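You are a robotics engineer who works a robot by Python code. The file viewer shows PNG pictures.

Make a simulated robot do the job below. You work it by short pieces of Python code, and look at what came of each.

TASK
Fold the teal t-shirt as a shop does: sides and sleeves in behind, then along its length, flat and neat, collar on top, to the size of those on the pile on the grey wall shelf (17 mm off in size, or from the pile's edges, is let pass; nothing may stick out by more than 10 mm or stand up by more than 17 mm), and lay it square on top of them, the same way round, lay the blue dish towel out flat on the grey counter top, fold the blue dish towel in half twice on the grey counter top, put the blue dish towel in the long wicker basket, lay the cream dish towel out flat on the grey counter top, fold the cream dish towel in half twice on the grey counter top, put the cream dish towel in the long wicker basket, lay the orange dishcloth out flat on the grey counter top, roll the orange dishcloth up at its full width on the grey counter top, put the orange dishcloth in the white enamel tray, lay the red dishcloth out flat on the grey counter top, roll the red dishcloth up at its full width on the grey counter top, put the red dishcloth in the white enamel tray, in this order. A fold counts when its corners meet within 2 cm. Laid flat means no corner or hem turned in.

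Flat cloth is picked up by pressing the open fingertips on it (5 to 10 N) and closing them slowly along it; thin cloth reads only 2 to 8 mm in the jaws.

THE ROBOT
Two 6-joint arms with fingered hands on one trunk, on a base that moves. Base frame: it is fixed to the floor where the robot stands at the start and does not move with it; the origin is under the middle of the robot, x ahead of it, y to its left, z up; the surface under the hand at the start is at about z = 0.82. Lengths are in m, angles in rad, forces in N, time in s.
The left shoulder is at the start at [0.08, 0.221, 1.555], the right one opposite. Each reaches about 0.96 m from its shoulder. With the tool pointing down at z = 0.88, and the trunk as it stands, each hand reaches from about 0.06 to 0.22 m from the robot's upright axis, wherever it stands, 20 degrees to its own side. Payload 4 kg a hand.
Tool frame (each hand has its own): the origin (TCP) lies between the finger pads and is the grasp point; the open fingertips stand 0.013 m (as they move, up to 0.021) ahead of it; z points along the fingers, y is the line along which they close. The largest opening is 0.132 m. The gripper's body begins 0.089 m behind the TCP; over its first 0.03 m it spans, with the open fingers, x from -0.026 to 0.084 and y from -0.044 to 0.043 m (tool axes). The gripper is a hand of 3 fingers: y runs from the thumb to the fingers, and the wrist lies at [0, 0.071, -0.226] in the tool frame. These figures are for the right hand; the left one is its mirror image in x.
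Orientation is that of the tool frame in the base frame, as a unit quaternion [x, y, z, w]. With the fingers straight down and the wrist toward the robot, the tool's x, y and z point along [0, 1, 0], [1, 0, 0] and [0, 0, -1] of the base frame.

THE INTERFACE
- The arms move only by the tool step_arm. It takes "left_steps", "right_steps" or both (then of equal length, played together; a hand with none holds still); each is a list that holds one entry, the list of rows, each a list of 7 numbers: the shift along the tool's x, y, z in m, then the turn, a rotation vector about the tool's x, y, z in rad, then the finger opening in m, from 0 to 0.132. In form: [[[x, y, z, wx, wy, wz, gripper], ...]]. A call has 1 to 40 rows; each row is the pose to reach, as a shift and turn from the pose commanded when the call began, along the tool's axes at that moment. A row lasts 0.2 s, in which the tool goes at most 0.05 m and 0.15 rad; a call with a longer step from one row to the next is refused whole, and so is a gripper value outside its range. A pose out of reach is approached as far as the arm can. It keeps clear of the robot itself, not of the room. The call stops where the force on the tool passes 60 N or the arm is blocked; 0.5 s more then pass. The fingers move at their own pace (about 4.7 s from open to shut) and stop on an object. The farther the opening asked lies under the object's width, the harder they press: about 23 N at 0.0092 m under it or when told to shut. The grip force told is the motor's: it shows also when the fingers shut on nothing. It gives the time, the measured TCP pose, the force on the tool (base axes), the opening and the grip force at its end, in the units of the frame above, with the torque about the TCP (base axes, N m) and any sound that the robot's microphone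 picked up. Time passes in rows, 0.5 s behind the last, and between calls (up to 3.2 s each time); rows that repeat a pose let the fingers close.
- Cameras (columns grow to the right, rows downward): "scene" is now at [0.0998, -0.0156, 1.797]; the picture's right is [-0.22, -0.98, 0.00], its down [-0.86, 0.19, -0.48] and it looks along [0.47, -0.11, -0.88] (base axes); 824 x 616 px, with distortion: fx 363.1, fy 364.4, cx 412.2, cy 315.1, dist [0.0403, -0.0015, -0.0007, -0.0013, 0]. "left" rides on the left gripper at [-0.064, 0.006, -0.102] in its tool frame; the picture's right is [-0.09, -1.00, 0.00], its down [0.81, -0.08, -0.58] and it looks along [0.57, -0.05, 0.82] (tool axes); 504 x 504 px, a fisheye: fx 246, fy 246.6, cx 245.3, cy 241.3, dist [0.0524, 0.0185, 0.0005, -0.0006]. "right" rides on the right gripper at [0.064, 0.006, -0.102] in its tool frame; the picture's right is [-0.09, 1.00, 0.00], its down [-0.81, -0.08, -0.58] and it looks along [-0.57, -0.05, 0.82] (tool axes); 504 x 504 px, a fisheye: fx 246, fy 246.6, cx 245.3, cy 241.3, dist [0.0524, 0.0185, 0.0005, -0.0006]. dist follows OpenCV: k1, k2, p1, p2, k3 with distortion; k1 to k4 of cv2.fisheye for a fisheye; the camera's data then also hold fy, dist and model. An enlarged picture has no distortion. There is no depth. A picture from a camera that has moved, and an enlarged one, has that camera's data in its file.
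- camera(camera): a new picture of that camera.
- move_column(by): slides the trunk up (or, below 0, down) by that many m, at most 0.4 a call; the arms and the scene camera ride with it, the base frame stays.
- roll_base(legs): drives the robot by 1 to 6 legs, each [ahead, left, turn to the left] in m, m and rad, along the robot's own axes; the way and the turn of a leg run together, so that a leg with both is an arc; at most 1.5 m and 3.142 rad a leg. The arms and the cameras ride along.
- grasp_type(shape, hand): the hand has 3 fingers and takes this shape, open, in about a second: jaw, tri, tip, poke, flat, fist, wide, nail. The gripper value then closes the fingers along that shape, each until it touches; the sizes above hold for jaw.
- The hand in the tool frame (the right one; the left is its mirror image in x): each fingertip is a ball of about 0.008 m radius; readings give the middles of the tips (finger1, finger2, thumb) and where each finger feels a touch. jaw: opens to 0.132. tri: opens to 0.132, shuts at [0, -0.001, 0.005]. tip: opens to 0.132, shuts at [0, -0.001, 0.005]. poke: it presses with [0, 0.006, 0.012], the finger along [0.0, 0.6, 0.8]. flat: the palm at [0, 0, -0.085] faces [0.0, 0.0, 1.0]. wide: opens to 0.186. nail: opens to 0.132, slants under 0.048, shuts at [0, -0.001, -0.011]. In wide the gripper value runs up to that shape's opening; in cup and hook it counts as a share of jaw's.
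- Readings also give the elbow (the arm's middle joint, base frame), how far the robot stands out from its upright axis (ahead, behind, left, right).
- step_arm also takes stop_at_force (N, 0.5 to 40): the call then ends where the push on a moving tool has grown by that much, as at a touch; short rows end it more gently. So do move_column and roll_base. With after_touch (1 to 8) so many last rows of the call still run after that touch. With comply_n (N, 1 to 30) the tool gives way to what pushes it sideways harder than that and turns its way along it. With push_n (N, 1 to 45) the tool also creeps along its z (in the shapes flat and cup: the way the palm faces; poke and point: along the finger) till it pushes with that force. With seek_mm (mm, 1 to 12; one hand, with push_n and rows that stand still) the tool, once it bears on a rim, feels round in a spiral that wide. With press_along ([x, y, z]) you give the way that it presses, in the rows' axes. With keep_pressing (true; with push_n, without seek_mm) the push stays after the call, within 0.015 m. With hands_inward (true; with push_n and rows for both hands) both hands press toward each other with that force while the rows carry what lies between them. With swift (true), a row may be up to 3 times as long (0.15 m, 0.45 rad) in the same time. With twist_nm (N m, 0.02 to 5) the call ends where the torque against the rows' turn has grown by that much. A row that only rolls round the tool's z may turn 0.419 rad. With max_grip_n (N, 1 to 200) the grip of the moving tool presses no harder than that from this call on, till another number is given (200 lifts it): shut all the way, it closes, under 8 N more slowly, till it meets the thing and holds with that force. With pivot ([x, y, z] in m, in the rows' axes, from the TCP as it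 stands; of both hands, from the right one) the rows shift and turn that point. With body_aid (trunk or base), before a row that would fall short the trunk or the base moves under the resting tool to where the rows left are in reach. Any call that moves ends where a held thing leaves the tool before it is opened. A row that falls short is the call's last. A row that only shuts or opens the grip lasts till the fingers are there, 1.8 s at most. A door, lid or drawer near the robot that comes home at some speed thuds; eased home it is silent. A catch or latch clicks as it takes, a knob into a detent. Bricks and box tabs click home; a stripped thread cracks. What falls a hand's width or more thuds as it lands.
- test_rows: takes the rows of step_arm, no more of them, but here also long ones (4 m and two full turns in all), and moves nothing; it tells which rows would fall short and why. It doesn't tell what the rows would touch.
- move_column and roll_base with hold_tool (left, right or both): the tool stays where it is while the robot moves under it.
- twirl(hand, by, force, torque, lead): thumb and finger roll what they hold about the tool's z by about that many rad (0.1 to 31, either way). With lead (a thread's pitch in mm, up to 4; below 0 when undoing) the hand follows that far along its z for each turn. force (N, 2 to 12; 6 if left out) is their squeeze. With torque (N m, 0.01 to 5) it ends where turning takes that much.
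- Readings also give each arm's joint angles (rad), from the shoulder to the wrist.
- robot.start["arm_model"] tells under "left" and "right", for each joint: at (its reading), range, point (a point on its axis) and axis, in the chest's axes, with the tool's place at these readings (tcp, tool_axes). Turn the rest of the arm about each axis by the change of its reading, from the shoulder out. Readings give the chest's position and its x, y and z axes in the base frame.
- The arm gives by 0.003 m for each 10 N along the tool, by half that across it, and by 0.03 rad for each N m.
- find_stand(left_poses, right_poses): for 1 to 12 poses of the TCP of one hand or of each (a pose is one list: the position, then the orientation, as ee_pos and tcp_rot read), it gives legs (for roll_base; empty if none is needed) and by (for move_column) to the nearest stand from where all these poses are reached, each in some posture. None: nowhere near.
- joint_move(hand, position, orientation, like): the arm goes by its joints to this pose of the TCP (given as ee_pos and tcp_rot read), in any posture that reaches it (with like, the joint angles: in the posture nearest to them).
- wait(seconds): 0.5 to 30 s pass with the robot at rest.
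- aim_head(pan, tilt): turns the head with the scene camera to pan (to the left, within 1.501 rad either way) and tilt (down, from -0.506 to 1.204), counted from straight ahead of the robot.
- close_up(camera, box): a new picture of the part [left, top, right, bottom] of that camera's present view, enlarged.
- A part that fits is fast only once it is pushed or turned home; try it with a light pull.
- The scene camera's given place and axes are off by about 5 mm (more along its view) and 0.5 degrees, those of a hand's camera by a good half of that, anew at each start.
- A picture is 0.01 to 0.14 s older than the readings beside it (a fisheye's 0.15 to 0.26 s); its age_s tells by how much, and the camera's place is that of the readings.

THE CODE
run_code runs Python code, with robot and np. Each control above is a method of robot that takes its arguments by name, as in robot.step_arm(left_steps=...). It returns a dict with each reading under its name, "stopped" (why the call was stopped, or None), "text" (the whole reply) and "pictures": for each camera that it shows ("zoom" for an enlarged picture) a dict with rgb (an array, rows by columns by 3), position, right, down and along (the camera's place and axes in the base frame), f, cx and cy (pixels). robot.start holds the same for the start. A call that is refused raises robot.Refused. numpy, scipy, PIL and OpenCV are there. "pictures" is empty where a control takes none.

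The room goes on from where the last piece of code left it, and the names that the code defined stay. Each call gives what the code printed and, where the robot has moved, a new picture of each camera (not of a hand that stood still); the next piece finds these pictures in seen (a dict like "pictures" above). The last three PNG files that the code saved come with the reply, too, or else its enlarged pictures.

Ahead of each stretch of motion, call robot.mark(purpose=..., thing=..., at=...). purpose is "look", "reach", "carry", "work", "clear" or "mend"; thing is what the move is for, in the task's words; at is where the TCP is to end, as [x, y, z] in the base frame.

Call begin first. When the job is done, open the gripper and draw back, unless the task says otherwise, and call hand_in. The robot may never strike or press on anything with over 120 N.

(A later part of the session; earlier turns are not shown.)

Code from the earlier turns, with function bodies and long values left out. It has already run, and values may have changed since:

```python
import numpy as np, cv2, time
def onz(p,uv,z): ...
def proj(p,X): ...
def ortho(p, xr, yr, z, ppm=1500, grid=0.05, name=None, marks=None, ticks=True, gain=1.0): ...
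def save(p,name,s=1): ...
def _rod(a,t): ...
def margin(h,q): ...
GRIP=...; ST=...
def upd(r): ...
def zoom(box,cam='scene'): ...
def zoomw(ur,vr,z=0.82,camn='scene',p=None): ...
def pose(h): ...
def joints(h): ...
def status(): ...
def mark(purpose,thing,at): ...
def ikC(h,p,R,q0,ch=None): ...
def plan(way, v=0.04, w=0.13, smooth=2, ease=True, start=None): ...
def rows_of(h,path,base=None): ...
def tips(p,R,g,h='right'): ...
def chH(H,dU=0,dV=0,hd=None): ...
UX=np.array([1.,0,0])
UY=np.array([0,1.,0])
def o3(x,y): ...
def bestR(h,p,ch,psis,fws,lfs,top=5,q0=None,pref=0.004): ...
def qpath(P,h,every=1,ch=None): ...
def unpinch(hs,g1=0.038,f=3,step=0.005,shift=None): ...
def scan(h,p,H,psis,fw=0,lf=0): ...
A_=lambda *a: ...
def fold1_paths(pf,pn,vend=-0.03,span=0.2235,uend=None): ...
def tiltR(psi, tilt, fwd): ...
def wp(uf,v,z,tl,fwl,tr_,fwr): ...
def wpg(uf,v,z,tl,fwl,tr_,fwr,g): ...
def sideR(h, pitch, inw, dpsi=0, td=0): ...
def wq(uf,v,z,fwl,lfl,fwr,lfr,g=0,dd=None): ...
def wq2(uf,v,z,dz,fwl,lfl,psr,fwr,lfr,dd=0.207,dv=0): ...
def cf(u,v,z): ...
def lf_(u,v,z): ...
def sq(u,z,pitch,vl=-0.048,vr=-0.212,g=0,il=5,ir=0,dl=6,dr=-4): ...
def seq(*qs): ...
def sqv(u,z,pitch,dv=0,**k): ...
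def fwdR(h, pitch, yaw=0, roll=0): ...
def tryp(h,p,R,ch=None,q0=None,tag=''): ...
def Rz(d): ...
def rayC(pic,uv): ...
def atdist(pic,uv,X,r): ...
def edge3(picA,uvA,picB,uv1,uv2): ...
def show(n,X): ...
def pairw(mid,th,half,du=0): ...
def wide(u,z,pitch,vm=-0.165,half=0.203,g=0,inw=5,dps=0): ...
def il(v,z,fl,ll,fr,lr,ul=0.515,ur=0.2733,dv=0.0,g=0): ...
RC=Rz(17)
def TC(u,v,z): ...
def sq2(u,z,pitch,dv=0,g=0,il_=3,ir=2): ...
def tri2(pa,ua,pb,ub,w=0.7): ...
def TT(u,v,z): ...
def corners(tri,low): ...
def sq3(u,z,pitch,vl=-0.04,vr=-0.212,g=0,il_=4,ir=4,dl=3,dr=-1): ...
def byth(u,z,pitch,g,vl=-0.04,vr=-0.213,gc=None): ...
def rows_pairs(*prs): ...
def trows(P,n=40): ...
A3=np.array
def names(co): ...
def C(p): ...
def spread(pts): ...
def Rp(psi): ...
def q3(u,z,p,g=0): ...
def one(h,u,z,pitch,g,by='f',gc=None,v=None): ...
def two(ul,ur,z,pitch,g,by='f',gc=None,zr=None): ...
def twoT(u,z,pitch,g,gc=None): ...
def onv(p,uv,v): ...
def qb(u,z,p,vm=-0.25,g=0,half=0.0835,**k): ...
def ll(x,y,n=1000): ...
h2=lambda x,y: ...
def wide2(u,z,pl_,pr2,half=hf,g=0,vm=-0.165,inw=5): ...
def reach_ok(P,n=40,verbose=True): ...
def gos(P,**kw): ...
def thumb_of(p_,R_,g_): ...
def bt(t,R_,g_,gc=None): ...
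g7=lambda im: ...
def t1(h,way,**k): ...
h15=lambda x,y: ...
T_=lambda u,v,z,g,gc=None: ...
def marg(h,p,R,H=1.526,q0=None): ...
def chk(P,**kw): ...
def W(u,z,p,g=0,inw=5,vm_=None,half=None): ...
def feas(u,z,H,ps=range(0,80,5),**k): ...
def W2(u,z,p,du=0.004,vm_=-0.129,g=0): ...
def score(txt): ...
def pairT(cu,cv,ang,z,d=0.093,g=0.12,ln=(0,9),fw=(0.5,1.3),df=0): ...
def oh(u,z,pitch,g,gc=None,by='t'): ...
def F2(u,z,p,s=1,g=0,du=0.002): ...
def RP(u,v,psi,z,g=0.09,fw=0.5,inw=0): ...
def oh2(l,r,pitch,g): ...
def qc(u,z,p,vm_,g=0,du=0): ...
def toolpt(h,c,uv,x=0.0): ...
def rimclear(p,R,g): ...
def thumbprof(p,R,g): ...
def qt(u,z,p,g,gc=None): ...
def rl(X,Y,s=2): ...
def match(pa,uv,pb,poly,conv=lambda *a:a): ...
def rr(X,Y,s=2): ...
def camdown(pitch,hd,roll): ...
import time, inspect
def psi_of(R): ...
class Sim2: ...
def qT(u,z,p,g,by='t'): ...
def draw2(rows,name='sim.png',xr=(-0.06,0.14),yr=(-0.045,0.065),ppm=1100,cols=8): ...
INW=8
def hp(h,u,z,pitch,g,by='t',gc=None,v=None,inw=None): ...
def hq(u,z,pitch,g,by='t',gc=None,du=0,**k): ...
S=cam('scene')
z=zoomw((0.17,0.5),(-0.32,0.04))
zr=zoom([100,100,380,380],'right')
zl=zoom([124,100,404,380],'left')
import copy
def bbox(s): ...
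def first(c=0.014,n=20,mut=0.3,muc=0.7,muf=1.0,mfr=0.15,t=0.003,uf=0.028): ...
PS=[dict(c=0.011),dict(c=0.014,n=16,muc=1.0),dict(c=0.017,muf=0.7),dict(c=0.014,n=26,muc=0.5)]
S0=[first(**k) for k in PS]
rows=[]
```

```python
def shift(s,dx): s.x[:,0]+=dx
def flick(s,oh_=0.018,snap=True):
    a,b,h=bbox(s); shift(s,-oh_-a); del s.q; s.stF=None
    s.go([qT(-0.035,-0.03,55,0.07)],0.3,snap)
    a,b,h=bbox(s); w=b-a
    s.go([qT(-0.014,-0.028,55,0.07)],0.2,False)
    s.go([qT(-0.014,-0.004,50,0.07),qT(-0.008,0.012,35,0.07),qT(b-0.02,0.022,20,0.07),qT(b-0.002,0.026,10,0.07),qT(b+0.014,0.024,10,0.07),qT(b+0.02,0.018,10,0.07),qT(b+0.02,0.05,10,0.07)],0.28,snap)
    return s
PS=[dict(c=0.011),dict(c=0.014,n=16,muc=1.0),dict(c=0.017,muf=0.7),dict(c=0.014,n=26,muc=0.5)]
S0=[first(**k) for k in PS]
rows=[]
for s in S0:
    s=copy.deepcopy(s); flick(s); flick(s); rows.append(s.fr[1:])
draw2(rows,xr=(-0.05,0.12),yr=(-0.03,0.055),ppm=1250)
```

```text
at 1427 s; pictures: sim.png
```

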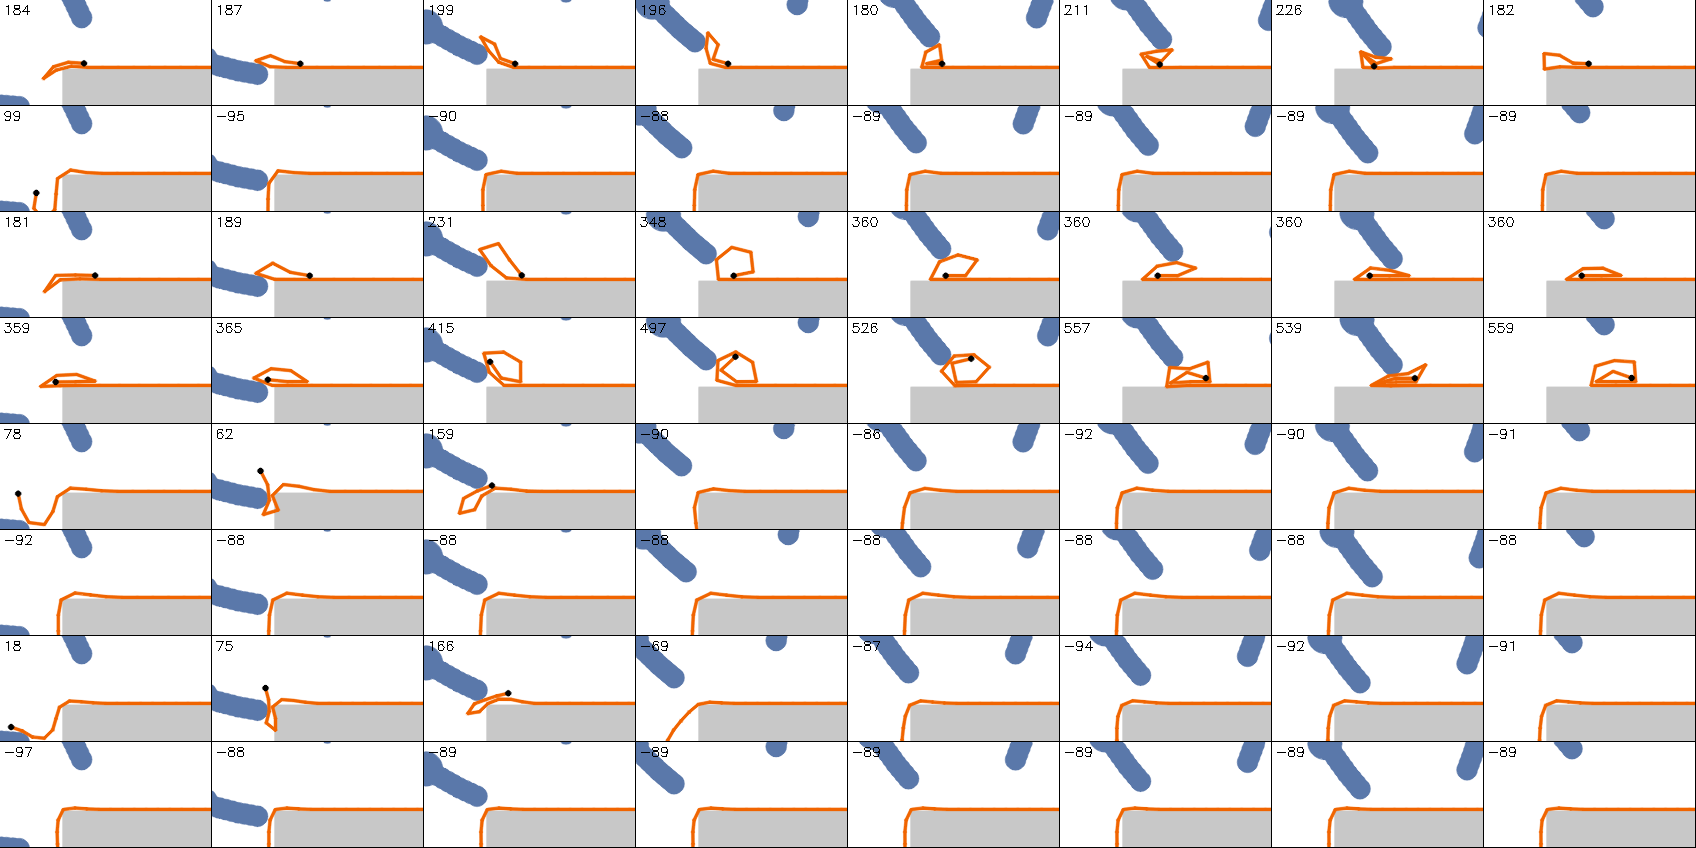

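```python
for h in ('left','right'): print(h,[j['range'] for j in robot.start['arm_model'][h]['joints']] if 'joints' in robot.start['arm_model'][h] else robot.start['arm_model'][h].keys())
def cyc(s,snap=True,dep=0.020,fw=0.0,zt=0.030):
    a,b,h=bbox(s); w=b-a; lay=max(2,int(s.wind()/180+1.5)); zf=0.008+lay*s.t
    f=a+dep
    shift(s,0.02-f); a+=0.02-f; b+=0.02-f; del s.q; s.stF=None
    s.go([qT(0.02,0.04,15,0.05,'f')],0.05,False)
    s.go([qT(0.02,zf,20,0.05,'f'),qT(0.002,zf,45,0.045,'f')],0.3,False)
    s.go([qT(0.001,zf,55,0.025,'f')],0.25,snap)
    gc=0.0025*lay-0.002
    s.go([qT(-0.012,0.002,55,gc),qT(-0.004,0.02,35,gc),qT(w-0.025,zt,10,gc),qT(w-0.008+fw,zt-0.004,0,gc),qT(w-0.004+fw,zt-0.004,3,0.03),qT(w+0.006+fw,zt-0.008,8,0.04),qT(w+0.006+fw,0.05,10,0.05)],0.3,snap)
rows=[]; S1=[]
for s in S0:
    s=copy.deepcopy(s); cyc(s); S1.append(copy.deepcopy(s)); cyc(s); rows.append(s.fr[1:])
draw2(rows,xr=(-0.05,0.12),yr=(-0.03,0.055),ppm=1250)
```

```text
left dict_keys(['at', 'range', 'point', 'axis', 'slides', 'tcp', 'tool_axes'])
right dict_keys(['at', 'range', 'point', 'axis', 'slides', 'tcp', 'tool_axes'])
at 1427 s; pictures: sim.png
```

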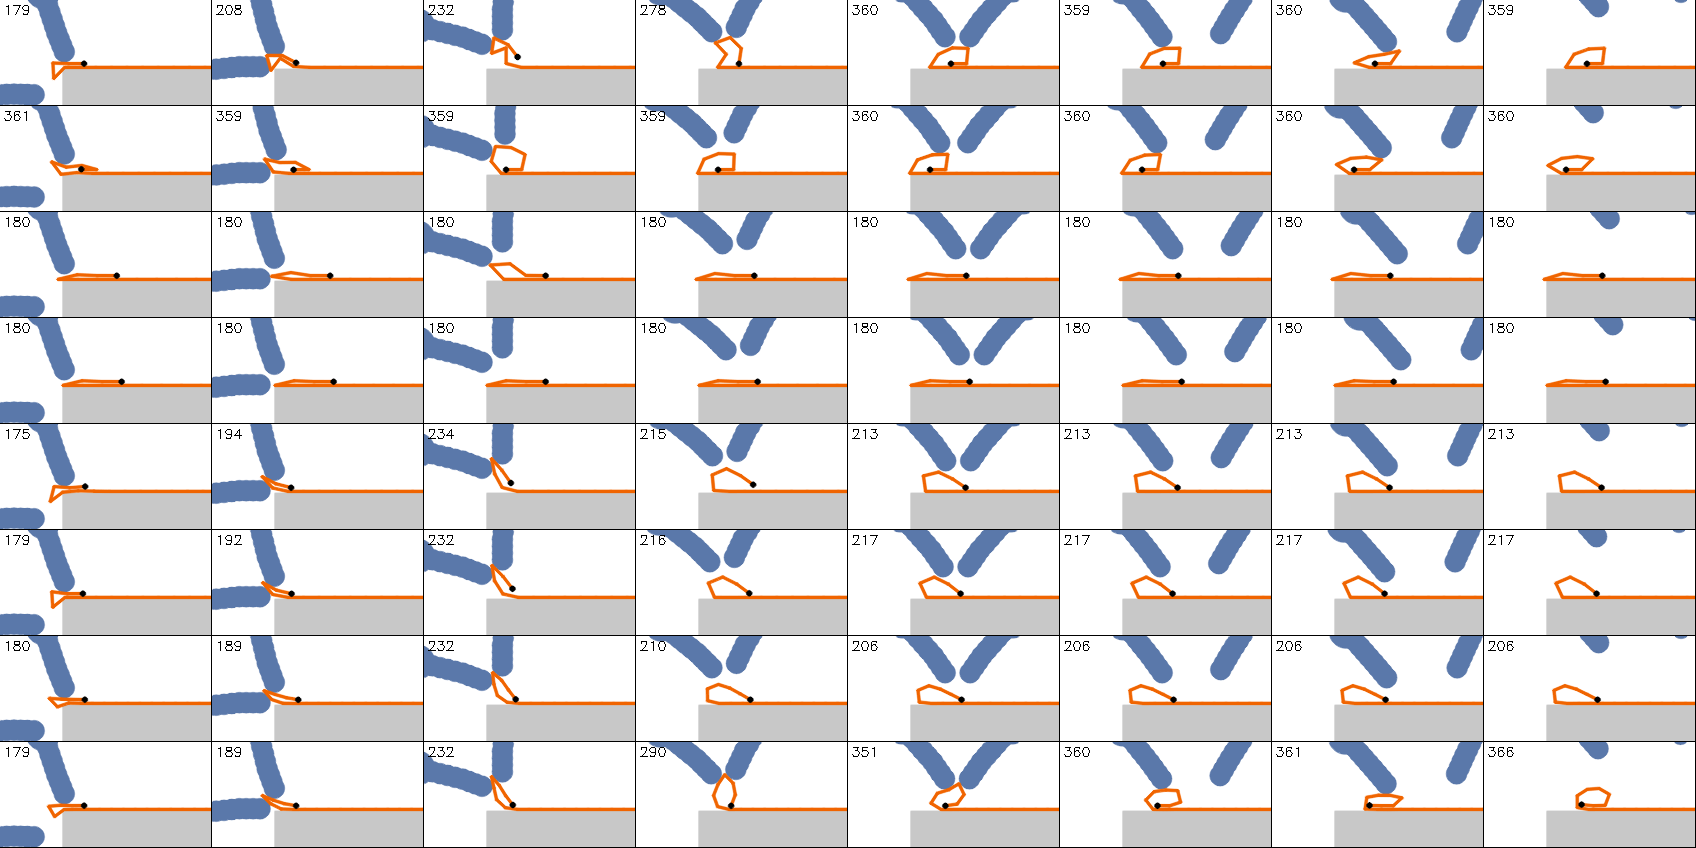

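```python
for h in ('left','right'): print(h,np.round(robot.start['arm_model'][h]['range'],2).tolist())
def ikok(h,p,R,H,seeds=None):
    best=None
    for q6 in (0,2.5,-2.5):
      for q4 in (0,1.2,-1.2):
        q0=np.array(joints(h),float).copy(); q0[-6:]=[-0.3,-0.2,1.9,q4,-1.5,q6]
        r=ikC(h,A3(p),R,q0,chH(H))
        if r[1]<0.001 and margin(h,r[0])>0.03: return np.round(r[0][-6:],2)
    return None
for h,v in (('left',-0.07),('right',-0.21)):
    for u in (0.24,0.33):
        for ps in (180,):
            print(h,u,ps,[(p,ikok(h,(u,v,0.845),sideR(h,p,0,ps),1.585)) for p in (-45,-30,0,30,60)])
from scipy.spatial.transform import Rotation as SR
def endR(h,roll,up=10,yaw=0):
    # tool points along the hem toward the middle; roll 0: fingers on top; roll>0: top moves away from the robot
    s=1 if h=='right' else -1
    z=A3([0,s,0]); y=A3([0,0,1.]); R=np.c_[np.cross(y,z),y,z]
    R=_rod(UY,np.radians(roll))@R
    return Rz(-s*yaw)@_rod(UX,np.radians(-s*up))@R
for h,v in (('left',-0.035),('right',-0.247)):
    for ro in range(-180,180,30): print(h,ro,ikok(h,(0.25,v,0.90),endR(h,ro,15),1.541))
```

```text
left [[-1.87, 1.87], [-1.15, 2.16], [0.0, 0.0], [0.03, 2.57], [-2.86, 2.86], [-2.01, 2.01], [-3.0, 3.0]]
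right [[-1.87, 1.87], [-1.15, 2.16], [0.0, 0.0], [0.03, 2.57], [-2.86, 2.86], [-2.01, 2.01], [-3.0, 3.0]]
left 0.24 180 [(-45, array([ 0.06,  0.  ,  1.15,  0.05, -1.27, -2.52])), (-30, array([-0.1 ,  0.  ,  1.38, -0.13, -1.16, -2.36])), (0, array([-0.28,  0.  ,  1.53, -0.73, -1.02, -1.73])), (30, array([-0.26,  0.  ,  1.29, -1.29, -1.36, -1.07])), (60, None)]
left 0.33 180 [(-45, array([ 0.31,  0.  ,  0.81,  0.05, -1.19, -2.65])), (-30, array([ 0.1 ,  0.  ,  1.16, -0.11, -1.12, -2.52])), (0, array([-0.15,  0.  ,  1.42, -0.66, -0.87, -1.99])), (30, array([-0.2 ,  0.  ,  1.25, -1.46, -1.03, -1.15])), (60, None)]
right 0.24 180 [(-45, array([-0.  ,  0.  ,  1.22,  0.02, -1.3 , -2.9 ])), (-30, array([-0.18,  0.  ,  1.46, -0.06, -1.12, -2.82])), (0, array([-0.45,  0.  ,  1.65, -0.55, -0.63, -2.28])), (30, array([-0.52,  0.  ,  1.45, -1.59, -0.94, -1.02])), (60, array([-0.24,  0.  ,  0.76, -1.58, -1.77, -0.53]))]
right 0.33 180 [(-45, array([ 0.27,  0.  ,  0.86,  0.02, -1.22, -2.95])), (-30, array([ 0.06,  0.  ,  1.22, -0.04, -1.1 , -2.9 ])), (0, array([-0.25,  0.  ,  1.51, -0.37, -0.62, -2.58])), (30, array([-0.38,  0.  ,  1.38, -1.87, -0.53, -1.02])), (60, array([-0.17,  0.  ,  0.71, -2.34, -1.36, -0.38]))]
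left -180 None
left -150 [-0.23  0.    1.02  1.84 -1.79  1.35]
left -120 [-0.35  0.    1.21  1.83 -1.45  1.83]
left -90 [-0.45  0.    1.41 -1.49  1.11 -0.76]
left -60 [-0.49  0.    1.55 -1.88  0.92 -0.03]
left -30 [-0.48  0.    1.63  0.83 -1.03 -2.41]
left 0 [-0.4   0.    1.62  0.63 -1.33 -1.86]
left 30 [-0.31  0.    1.52  0.6  -1.67 -1.45]
left 60 [-0.21  0.    1.36  0.69 -1.94 -1.07]
left 90 None
left 120 None
left 150 None
right -180 None
right -150 None
right -120 [-0.09  0.    1.   -1.61  1.81 -1.22]
right -90 [-0.2   0.    1.23 -1.79  1.55 -0.72]
right -60 None
right -30 [-0.25  0.    1.48  0.74 -1.43 -2.72]
right 0 [-0.2   0.    1.46  0.5  -1.62 -2.22]
right 30 [-0.1   0.    1.34  0.38 -1.88 -1.8 ]
right 60 None
right 90 None
right 120 None
right 150 None
at 1427 s; pictures: none, as the robot has not moved
```

```python
def cyc(s,snap=True,dep=0.026,zt=0.028,fw=0.0):
    a,b,h=bbox(s); w=b-a; lay=max(2,int(s.wind()/180+1.5)); zf=0.0075+lay*s.t
    dep=min(dep,0.68*w); f=a+dep
    shift(s,0.02-f); del s.q; s.stF=None
    s.go([qT(0.02,0.04,15,0.05,'f')],0.05,False)
    s.go([qT(0.02,zf,20,0.05,'f'),qT(0.002,zf,45,0.045,'f')],0.3,False)
    s.go([qT(0.001,zf,58,0.025,'f')],0.25,snap)
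    gc=0.002*lay-0.003; r=w-dep+0.004
    s.go([qT(-0.0115,0.002,58,gc),qT(-0.006,0.018,35,gc),qT(r-0.012,zt,10,gc),qT(r+0.006+fw,zt-0.003,0,gc),qT(r+0.010+fw,zt-0.003,3,0.03),qT(r+0.022+fw,zt-0.006,8,0.04),qT(r+0.022+fw,0.05,10,0.05)],0.3,snap)
rows=[]; S1=[];S2=[]
for s in S0:
    s=copy.deepcopy(s); cyc(s); S1.append(copy.deepcopy(s)); cyc(s); S2.append(copy.deepcopy(s)); rows.append(s.fr[1:])
draw2(rows,xr=(-0.05,0.12),yr=(-0.03,0.055),ppm=1250)
for s in S1+S2: print(np.round(bbox(s),4),round(s.wind()))
```

```text
[0.0113 0.0349 0.0151] 360
[-0.0066  0.0369  0.0104] 181
[0.0287 0.0767 0.0228] 360
[0.0298 0.0733 0.0194] 360
[-0.006   0.0088  0.0041] -90
[-0.0082  0.0359  0.0097] 182
[0.0281 0.0755 0.0273] 408
[0.0319 0.0698 0.0228] 180
at 1427 s; pictures: sim.png
```

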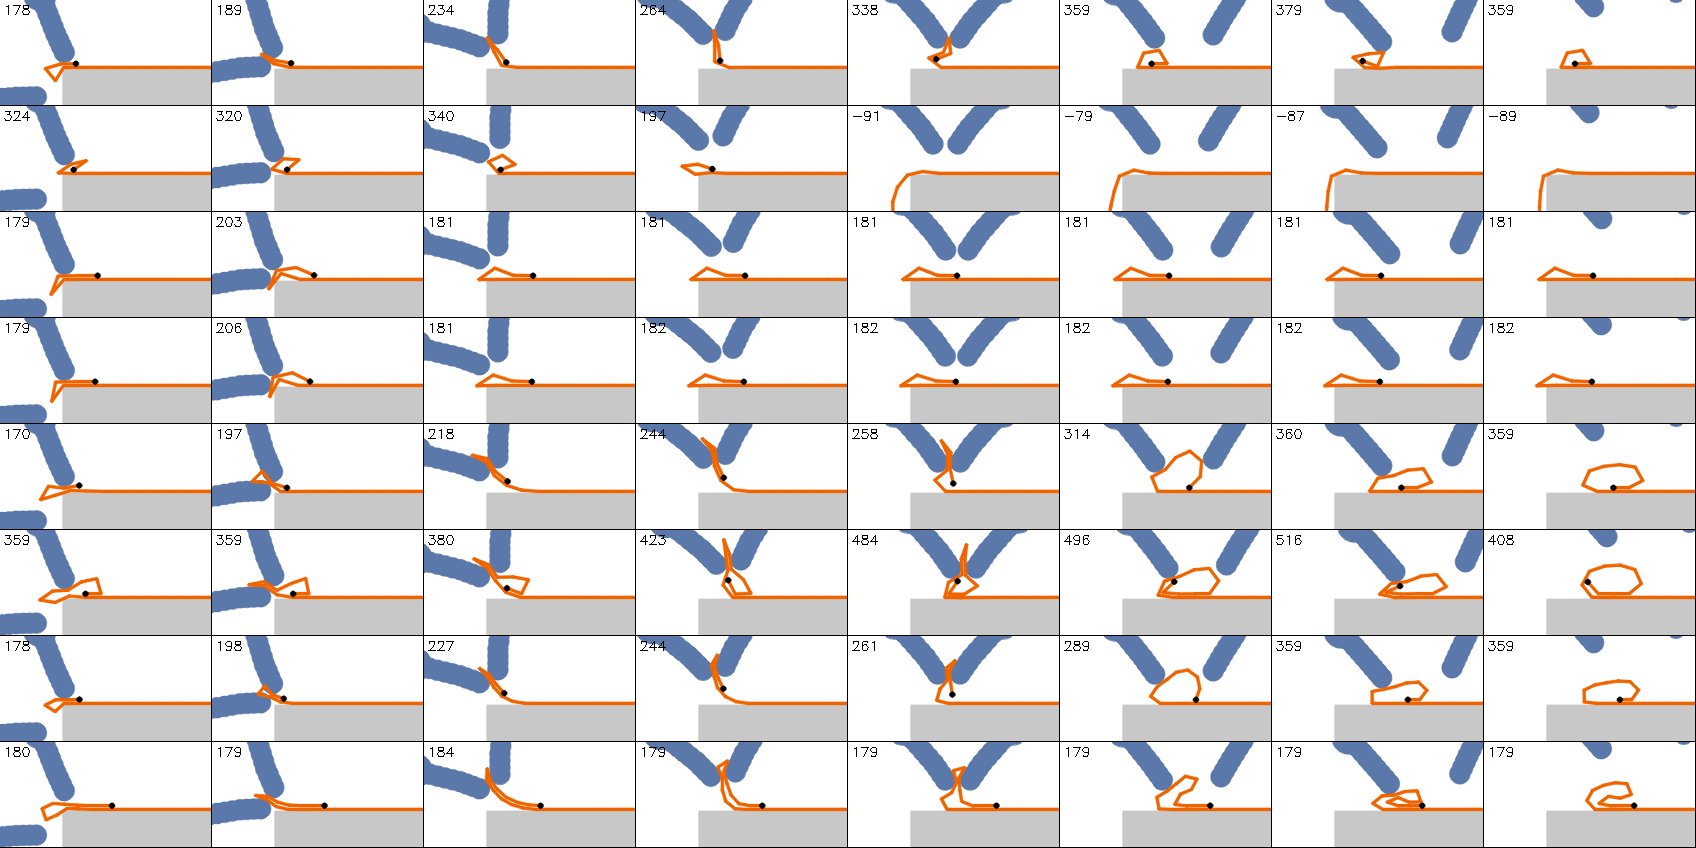

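```python
def core(turn=370,per=0.07,**k):
    k=dict(dict(mut=0.3,muc=0.7,muf=1.0,mfr=0.2),**k); s=Sim2(**k); n=s.n
    # spiral built from the flat part backwards
    fine=0.0005; L=s.l*(n-1); r0=per/2/np.pi; th=0; pts=[]
    ths=np.linspace(0,np.radians(turn),600); r=r0+s.t*1.15*(np.radians(turn)-ths)/2/np.pi
    cx,cy=0.03,r[0]+s.t/2
    sp=np.c_[cx-r*np.sin(ths),cy-r*np.cos(ths)][::-1]
    poly=np.vstack([sp,[[0.4,s.t/2]]]); out=[poly[0]]; 
    dense=np.vstack([sp,np.c_[np.arange(cx+0.0002,0.35,0.0002),np.full(len(np.arange(cx+0.0002,0.35,0.0002)),s.t/2)]]); i=0
    while len(out)<n:
        while np.linalg.norm(dense[i]-out[-1])<s.l: i+=1
        out.append(dense[i])
    s.x=np.array(out); s.go([qT(0,0.06,30,0)],0.8); return s
PS=[dict(c=0.011),dict(c=0.014,n=16,muc=1.0),dict(c=0.017,muf=0.7,mfr=0.3),dict(c=0.014,n=26,muc=0.5)]
K=[core(**k) for k in PS]
for s in K: print(np.round(bbox(s),4),round(s.wind()))
rows=[]
for comp in (0.004,0.008):
  for s in K:
    s=copy.deepcopy(s); a,b,h=bbox(s); zz=h+0.0015+0.008-comp
    s.go([qT(a+0.008,0.045,43,0)],0.25,False); s.go([qT(a+0.008,zz,43,0)],0.25,False)
    s.go([qT(a+0.008+d,zz+0.04*d,43,0) for d in (0.015,0.03,0.045,0.06,0.08,0.1)]+[qT(a+0.11,0.06,43,0)],0.3)
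    rows.append(s.fr)
draw2(rows,xr=(-0.02,0.16),yr=(-0.005,0.05),ppm=1200)
```

```text
[0.0137 0.041  0.0181] 360
[0.0007 0.0412 0.0135] 198
[-0.003   0.0277  0.0191] 228
[0.0155 0.0438 0.0239] 359
at 1427 s; pictures: sim.png
```

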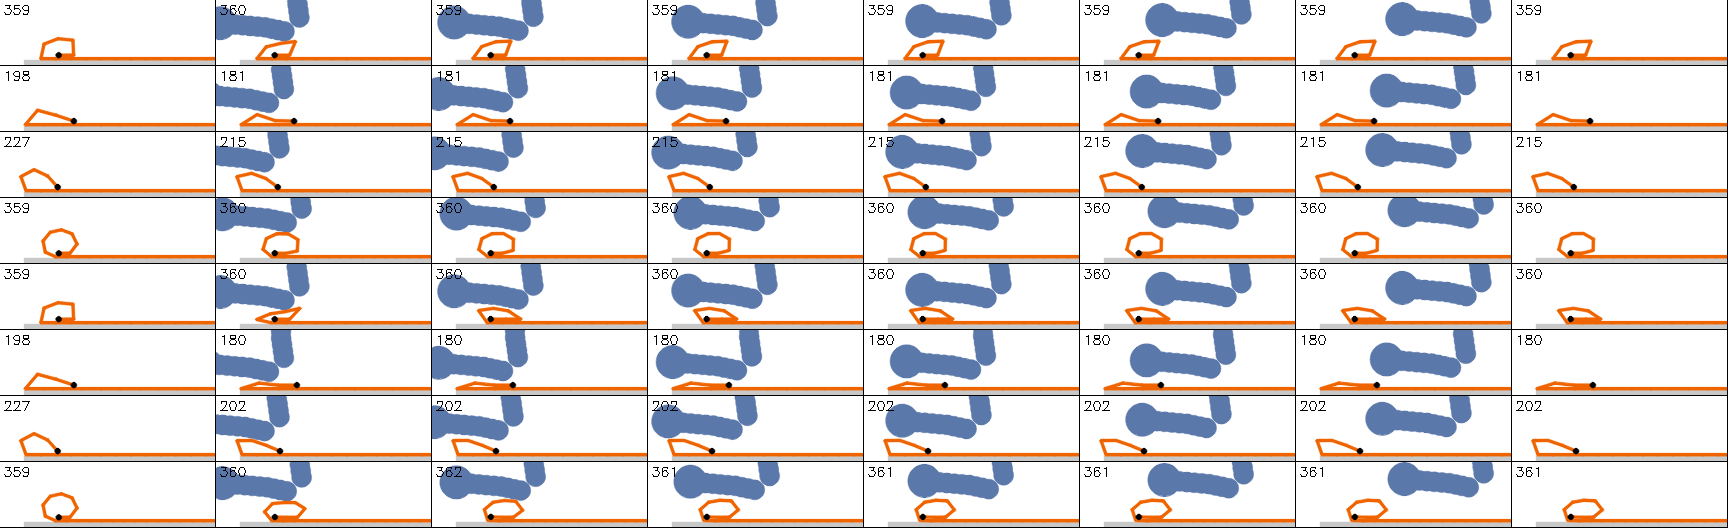

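```python
VL,VR=-0.062,-0.220
Q=[hq(0.2525,0.8283,27,0.074,'f'),hq(0.2465,0.8290,36,0.066,'f'),hq(0.243,0.8300,46,0.058,'f'),hq(0.2425,0.8305,56,0.050,'f')]
P=plan(seq(*Q),v=0.007,w=0.07,smooth=1)
for x in P['right']: print(np.round(tips(*x),4).tolist())
print(chk(P))
```

```text
[[0.2546, -0.2076, 0.8294], [0.2559, -0.2314, 0.8264], [0.1701, -0.2194, 0.7899]]
[[0.2509, -0.2081, 0.83], [0.2525, -0.2319, 0.827], [0.1722, -0.2201, 0.7867]]
[[0.2483, -0.2081, 0.8303], [0.2501, -0.2319, 0.8275], [0.1753, -0.2201, 0.7838]]
[[0.2458, -0.2081, 0.8304], [0.2478, -0.2319, 0.8277], [0.1787, -0.2201, 0.7812]]
[[0.2442, -0.2081, 0.8308], [0.2464, -0.2319, 0.8283], [0.1827, -0.2201, 0.7793]]
[[0.2429, -0.2081, 0.8311], [0.2451, -0.2319, 0.8287], [0.187, -0.2201, 0.7777]]
[[0.2418, -0.2081, 0.8313], [0.2442, -0.2319, 0.829], [0.1915, -0.2201, 0.7766]]
[[0.2414, -0.2081, 0.8315], [0.244, -0.2319, 0.8294], [0.1967, -0.2201, 0.7759]]
[[0.2412, -0.2081, 0.8315], [0.2439, -0.2319, 0.8296], [0.2018, -0.2201, 0.7756]]
[[0.2411, -0.2081, 0.8314], [0.2439, -0.2319, 0.8296], [0.2042, -0.2201, 0.7755]]
 chk left n 10 err 0.0000 [] jmargin 0.50 dq 0.10 clear 0.034 fknuckle/counter@0 q [-1.37 -0.39  1.49 -0.31 -0.97  1.52]
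 chk right n 10 err 0.0001 [] jmargin 0.52 dq 0.11 clear 0.035 fknuckle/counter@0 q [-0.71 -0.62  1.59 -0.11 -0.68  0.59]
 arms apart 0.013 cam/cam@0
at 1427 s; pictures: none, as the robot has not moved
```

```python
mark('reach','orange dishcloth',tuple(P['right'][-1][0]))
gos(P)
def look(ur=(0.17,0.49),vr=(-0.30,0.02),hz=True,box=(110,90,390,370)):
    global S,z,zl,zr
    for h in ('left','right'): print(h,np.round(tips(*pose(h),GRIP[h]),4).tolist())
    z=zoomw(ur,(vr[0]-0.02,vr[1]+0.02)); ortho(z,ur,vr,0.822,ppm=2400,name='o.png')
    if hz:
        zr=zoom(list(box),'right'); zl=zoom([504-box[2],box[1],504-box[0],box[3]],'left')
        save(np.hstack([zl['rgb'],zr['rgb']]),'h.png',1.6)
look()
```

```text
chk left n 10 err 0.0000 [] jmargin 0.50 dq 0.10 clear 0.034 fknuckle/counter@0 q [-1.37 -0.39  1.49 -0.31 -0.97  1.52]
 chk right n 10 err 0.0001 [] jmargin 0.52 dq 0.11 clear 0.035 fknuckle/counter@0 q [-0.71 -0.62  1.59 -0.11 -0.68  0.59]
 arms apart 0.013 cam/cam@0
left [ 0.2181 -0.0608  0.8022] psi 1 z [ 0.81 -0.14 -0.57] F [-0.4 -0.5  2. ] w 0.0522 g 0.1 q [-1.38 -0.4   1.48 -0.3  -0.97  1.52]
right [ 0.2172 -0.2208  0.8026] psi -1 z [ 0.81  0.15 -0.57] F [-0.8  0.6  1.2] w 0.0493 g 0.1 q [-0.71 -0.62  1.59 -0.08 -0.69  0.57]
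chest [-0.042  -0.0681  1.5411] hd -5.1 t 1429.2 stopped None
left [[0.2424, -0.0495, 0.8254], [0.2398, -0.0732, 0.8274], [0.2019, -0.0616, 0.7721]]
right [[0.2389, -0.2083, 0.8278], [0.2417, -0.2321, 0.8257], [0.2009, -0.22, 0.7725]]
at 1429 s; pictures: scene, right, left, o.png, h.png
```

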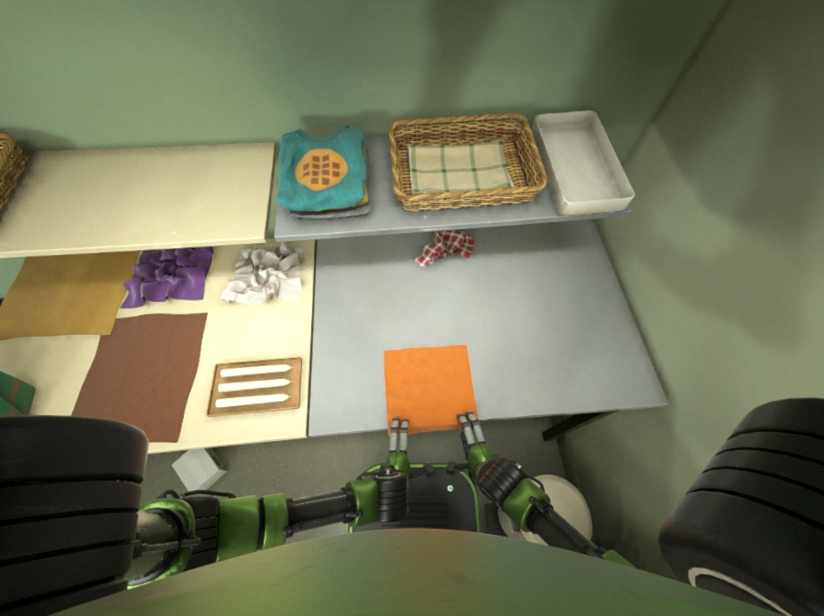

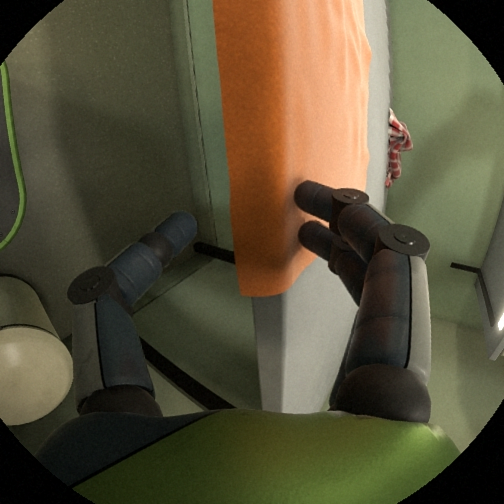

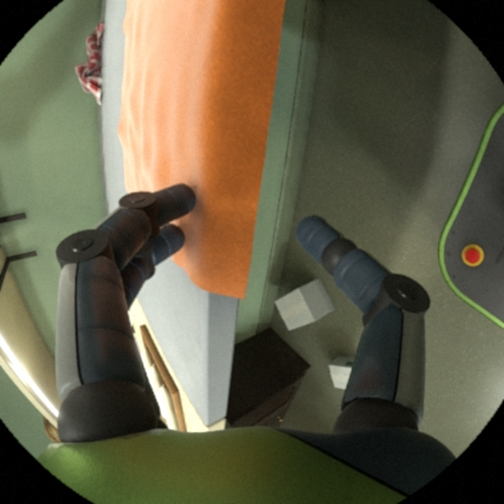

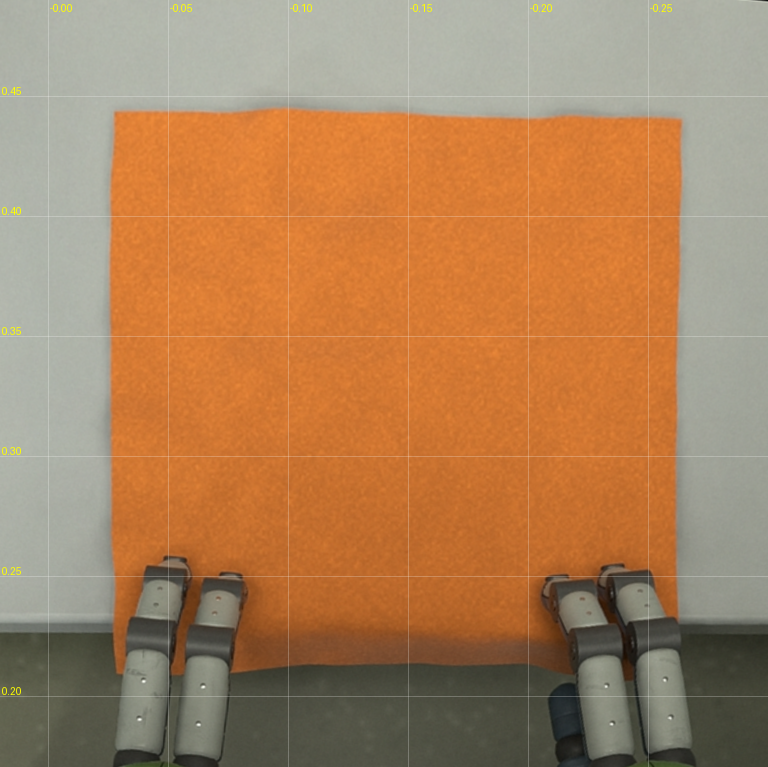

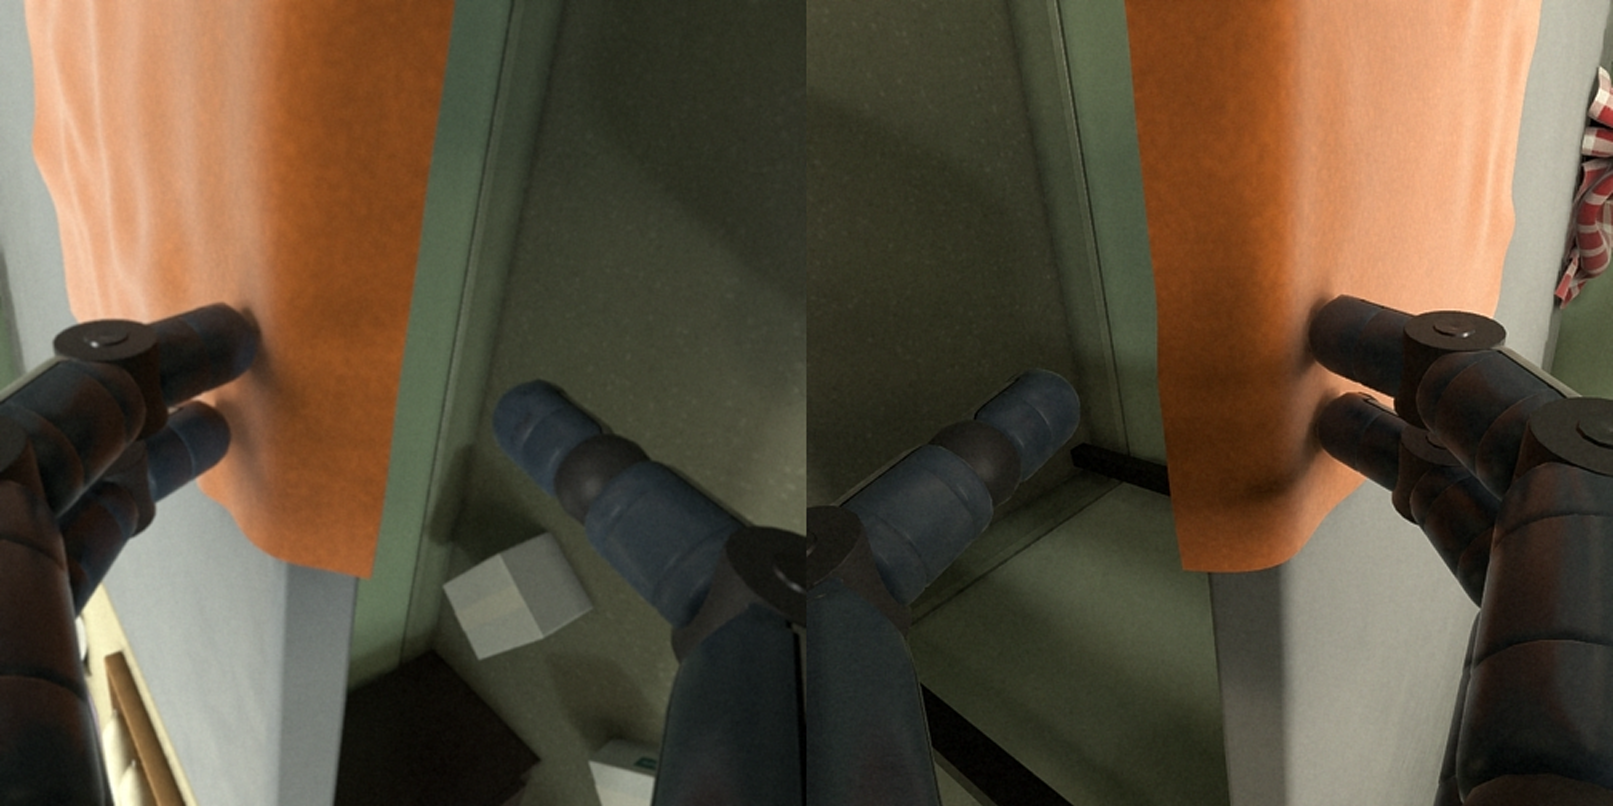

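```python
print(onv(zl,(372/1.6,577/1.6),-0.028),onv(zr,(1182/1.6-504,571/1.6),-0.259))
for zz in (0.81,0.805,0.80,0.795):
    print(zz,onz(zl,(403/1.6,350/1.6),zz),onz(zl,(453/1.6,5/1.6),zz),onz(zr,(1157/1.6-504,350/1.6),zz),onz(zr,(1125/1.6-504,5/1.6),zz),onz(z,proj(z,A3([0.2135,-0.14,0.822])),zz))
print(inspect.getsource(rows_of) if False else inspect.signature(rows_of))
for h in ('left','right'): print(h,[np.round(RC@A3(t),4) if False else t for t in ST[h+'_fingertips']])
```

```text
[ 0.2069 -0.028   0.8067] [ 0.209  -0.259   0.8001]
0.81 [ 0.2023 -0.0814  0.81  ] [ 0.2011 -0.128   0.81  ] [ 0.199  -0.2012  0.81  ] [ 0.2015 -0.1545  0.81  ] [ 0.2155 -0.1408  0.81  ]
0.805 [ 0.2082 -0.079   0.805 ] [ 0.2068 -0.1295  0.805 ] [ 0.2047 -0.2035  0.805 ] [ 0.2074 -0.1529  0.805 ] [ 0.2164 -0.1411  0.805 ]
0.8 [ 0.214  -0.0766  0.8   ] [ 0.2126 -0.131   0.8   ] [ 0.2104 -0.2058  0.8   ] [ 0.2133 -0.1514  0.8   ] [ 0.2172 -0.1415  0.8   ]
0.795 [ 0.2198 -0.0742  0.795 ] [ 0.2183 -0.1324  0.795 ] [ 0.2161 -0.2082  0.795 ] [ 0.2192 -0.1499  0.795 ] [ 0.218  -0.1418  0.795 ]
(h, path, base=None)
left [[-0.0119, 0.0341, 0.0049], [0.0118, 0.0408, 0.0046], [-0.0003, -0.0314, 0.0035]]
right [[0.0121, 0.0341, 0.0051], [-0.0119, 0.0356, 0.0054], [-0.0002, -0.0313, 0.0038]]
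at 1429 s; pictures: none, as the robot has not moved
```

```python
def TF(t,f,gc=None):
    d=A3(f)-A3(t); D=np.hypot(*d); p=np.degrees(np.arctan2(d[1],d[0])); g=max(D-0.017,0)
    return hq(t[0],t[1],p,g,'t',gc)
Q=[TF((0.2135,0.779),(0.2425,0.8305)),TF((0.2195,0.784),(0.243,0.8305)),TF((0.2183,0.794),(0.2425,0.8305)),TF((0.212,0.804),(0.241,0.8315)),TF((0.2095,0.814),(0.233,0.836)),TF((0.2125,0.8205),(0.2255,0.8345),0),TF((0.213,0.8215),(0.2248,0.8337),0)]
for q in Q: print(np.round(q['right'][0],4),round(q['right'][2],3),round(np.degrees(np.arcsin(q['right'][1][0,2]))))
P=plan(seq(*Q),v=0.006,w=0.07,smooth=0)
P={h:P[h]+[P[h][-1]]*2 for h in P}
print(len(P['left']),[round(x[2],3) for x in P['left']])
mark('reach','orange dishcloth',tuple(P['right'][-1][0]))
gos(P); look()
```

```text
[ 0.2248 -0.2206  0.8071] 0.042 60
[ 0.2279 -0.2206  0.8095] 0.035 62
[ 0.2274 -0.2206  0.8149] 0.027 56
[ 0.2241 -0.2206  0.821 ] 0.023 43
[ 0.2189 -0.2206  0.8282] 0.015 43
[ 0.2164 -0.2206  0.8306] 0 47
[ 0.2164 -0.2206  0.8307] 0 45
12 [0.045, 0.037, 0.031, 0.027, 0.025, 0.024, 0.023, 0.019, 0.011, 0.0, 0.0, 0.0]
 chk left n 12 err 0.0000 [] jmargin 0.42 dq 0.12 clear 0.037 tknuckle/counter@2 q [-1.2  -0.44  1.68 -0.07 -1.1   1.22]
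 chk right n 12 err 0.0001 [] jmargin 0.51 dq 0.19 clear 0.037 tknuckle/counter@2 q [-0.53 -0.64  1.77  0.07 -0.99  0.31]
 arms apart 0.014 cam/cam@2
left [ 0.2169 -0.0612  0.83  ] psi 0 z [ 0.71 -0.14 -0.69] F [-0.2 -0.6  0.1] w 0.003 g 9.1 q [-1.21 -0.45  1.68 -0.07 -1.1   1.23]
right [ 0.2162 -0.2207  0.8304] psi 0 z [ 0.71  0.13 -0.69] F [ 0.3  1.6 -1.1] w 0.005 g 9.5 q [-0.56 -0.64  1.77  0.06 -1.    0.35]
chest [-0.0421 -0.0679  1.5411] hd -5.1 t 1433.1 stopped None
left [[0.2272, -0.05, 0.8311], [0.2248, -0.0738, 0.8335], [0.2135, -0.0618, 0.8208]]
right [[0.2242, -0.2081, 0.8338], [0.2265, -0.2319, 0.8316], [0.2128, -0.2201, 0.8212]]
at 1434 s; pictures: scene, right, left, o.png, h.png
```

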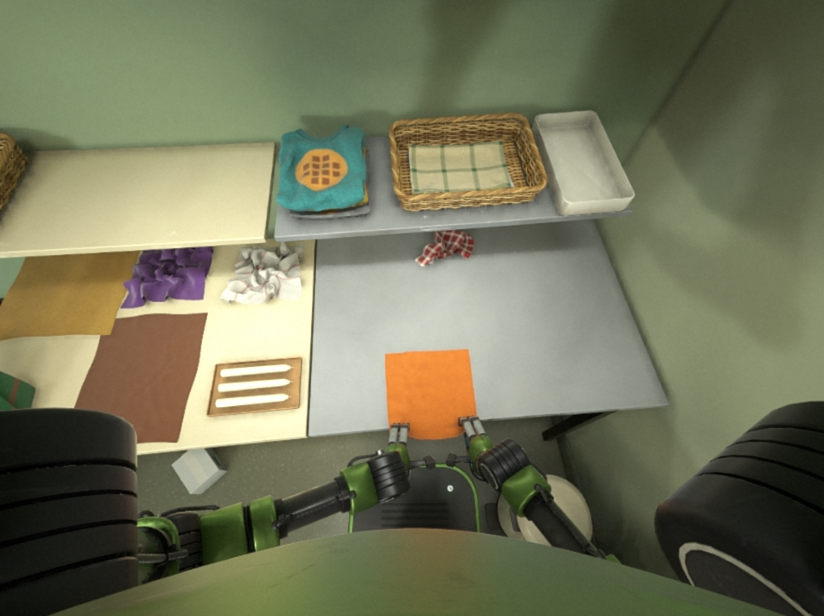

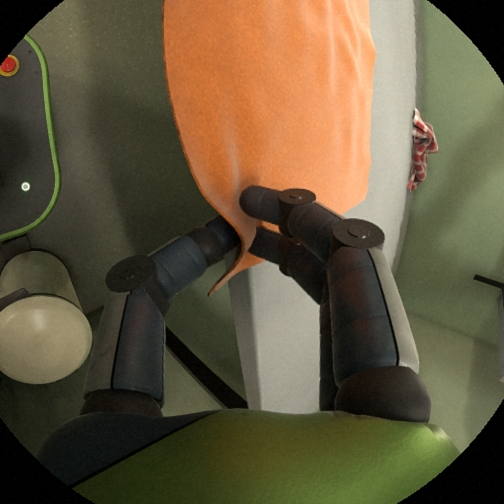

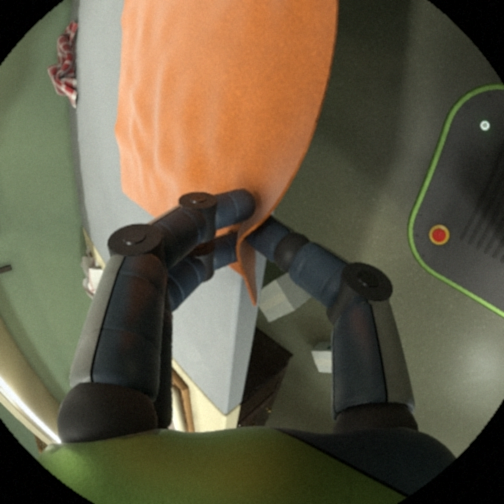

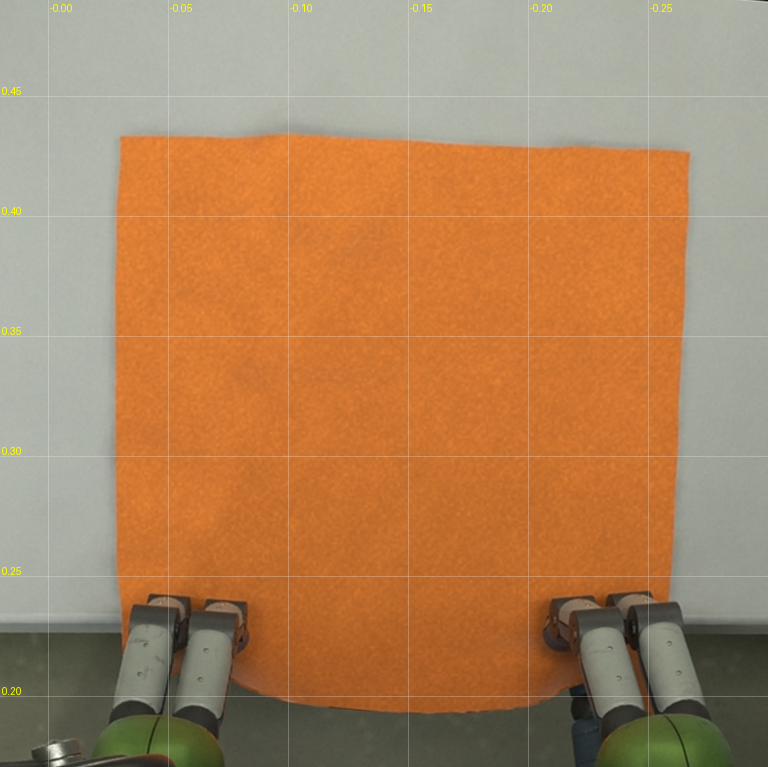

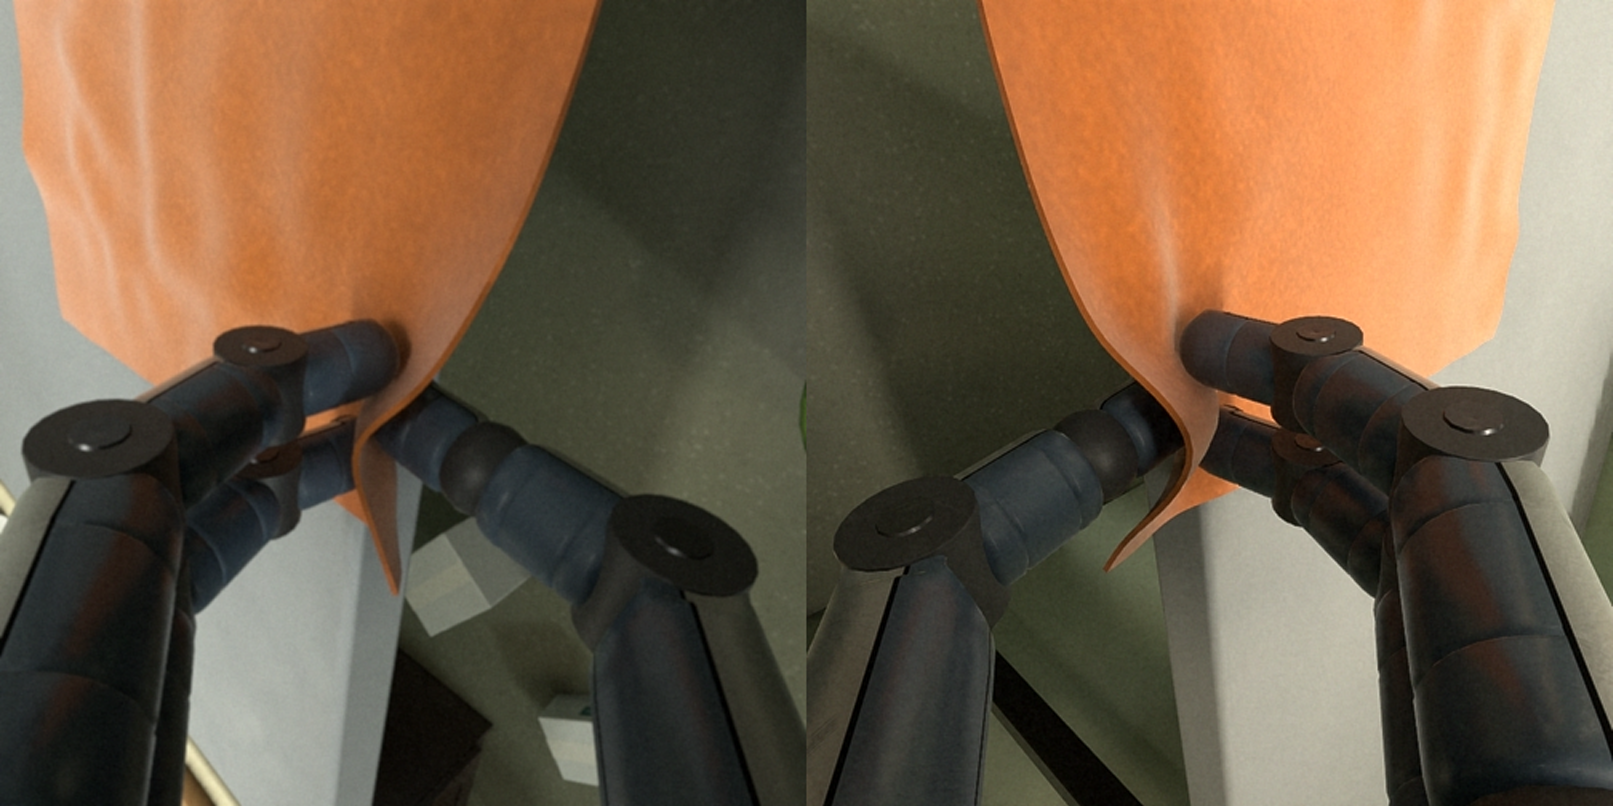

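```python
mark('work','orange dishcloth',(0.252,-0.222,0.843))
upd(robot.move_column(by=0.042,hold_tool='both'))
status()
VL,VR=-0.0595,-0.2225
def hc(u,z,pitch,g=0,du=0,inw=None): return {h:(A3([u+(du if h=='left' else -du),VL if h=='left' else VR,z]),sideR(h,pitch,INW if inw is None else inw),g) for h in ('left','right')}
P=plan(seq(hc(0.222,0.843,33),hc(0.236,0.851,18),hc(0.250,0.850,6),hc(0.257,0.8445,2)),v=0.007,w=0.08)
print(len(P['left']))
gos(P); look()
```

```text
left [ 0.2175 -0.0612  0.8292] psi -0 z [ 0.71 -0.13 -0.69] F [-0.2 -0.4  0.2] w 0.003 g 9.4 q [-1.21 -0.39  1.5  -0.08 -0.99  1.24]
right [ 0.2165 -0.2212  0.8301] psi 0 z [ 0.71  0.14 -0.69] F [-0.3  1.5 -0.8] w 0.0026 g 9.0 q [-0.55 -0.58  1.6   0.06 -0.89  0.33]
chest [-0.0419 -0.068   1.5832] hd -5.1 t 1435.1 stopped None
13
 chk left n 13 err 0.0001 [] jmargin 0.23 dq 0.11 clear 0.040 fknuckle/counter@12 q [-0.49 -0.1   1.37  0.45 -1.78  0.51]
 chk right n 13 err 0.0001 [] jmargin 0.09 dq 0.12 clear 0.040 fknuckle/counter@12 q [-0.22 -0.12  1.4   0.2  -1.92  0.08]
 arms apart 0.014 cam/cam@0
left [ 0.2568 -0.0599  0.8448] psi -0 z [ 0.03 -0.15 -0.99] F [-0.4 -1.1 -0.4] w 0.003 g 9.1 q [-0.49 -0.11  1.38  0.46 -1.78  0.5 ]
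right [ 0.2572 -0.2226  0.8446] psi 0 z [ 0.03  0.14 -0.99] F [0.6 1.9 1.3] w 0.0024 g 9.1 q [-0.22 -0.13  1.41  0.2  -1.92  0.08]
chest [-0.0401 -0.0681  1.5831] hd -5.1 t 1438.4 stopped None
left [[0.265, -0.0488, 0.8384], [0.2649, -0.0725, 0.8419], [0.2479, -0.0605, 0.8406]]
right [[0.2652, -0.21, 0.8417], [0.2654, -0.2337, 0.8382], [0.2483, -0.2221, 0.8403]]
at 1438 s; pictures: scene, right, left, o.png, h.png
```

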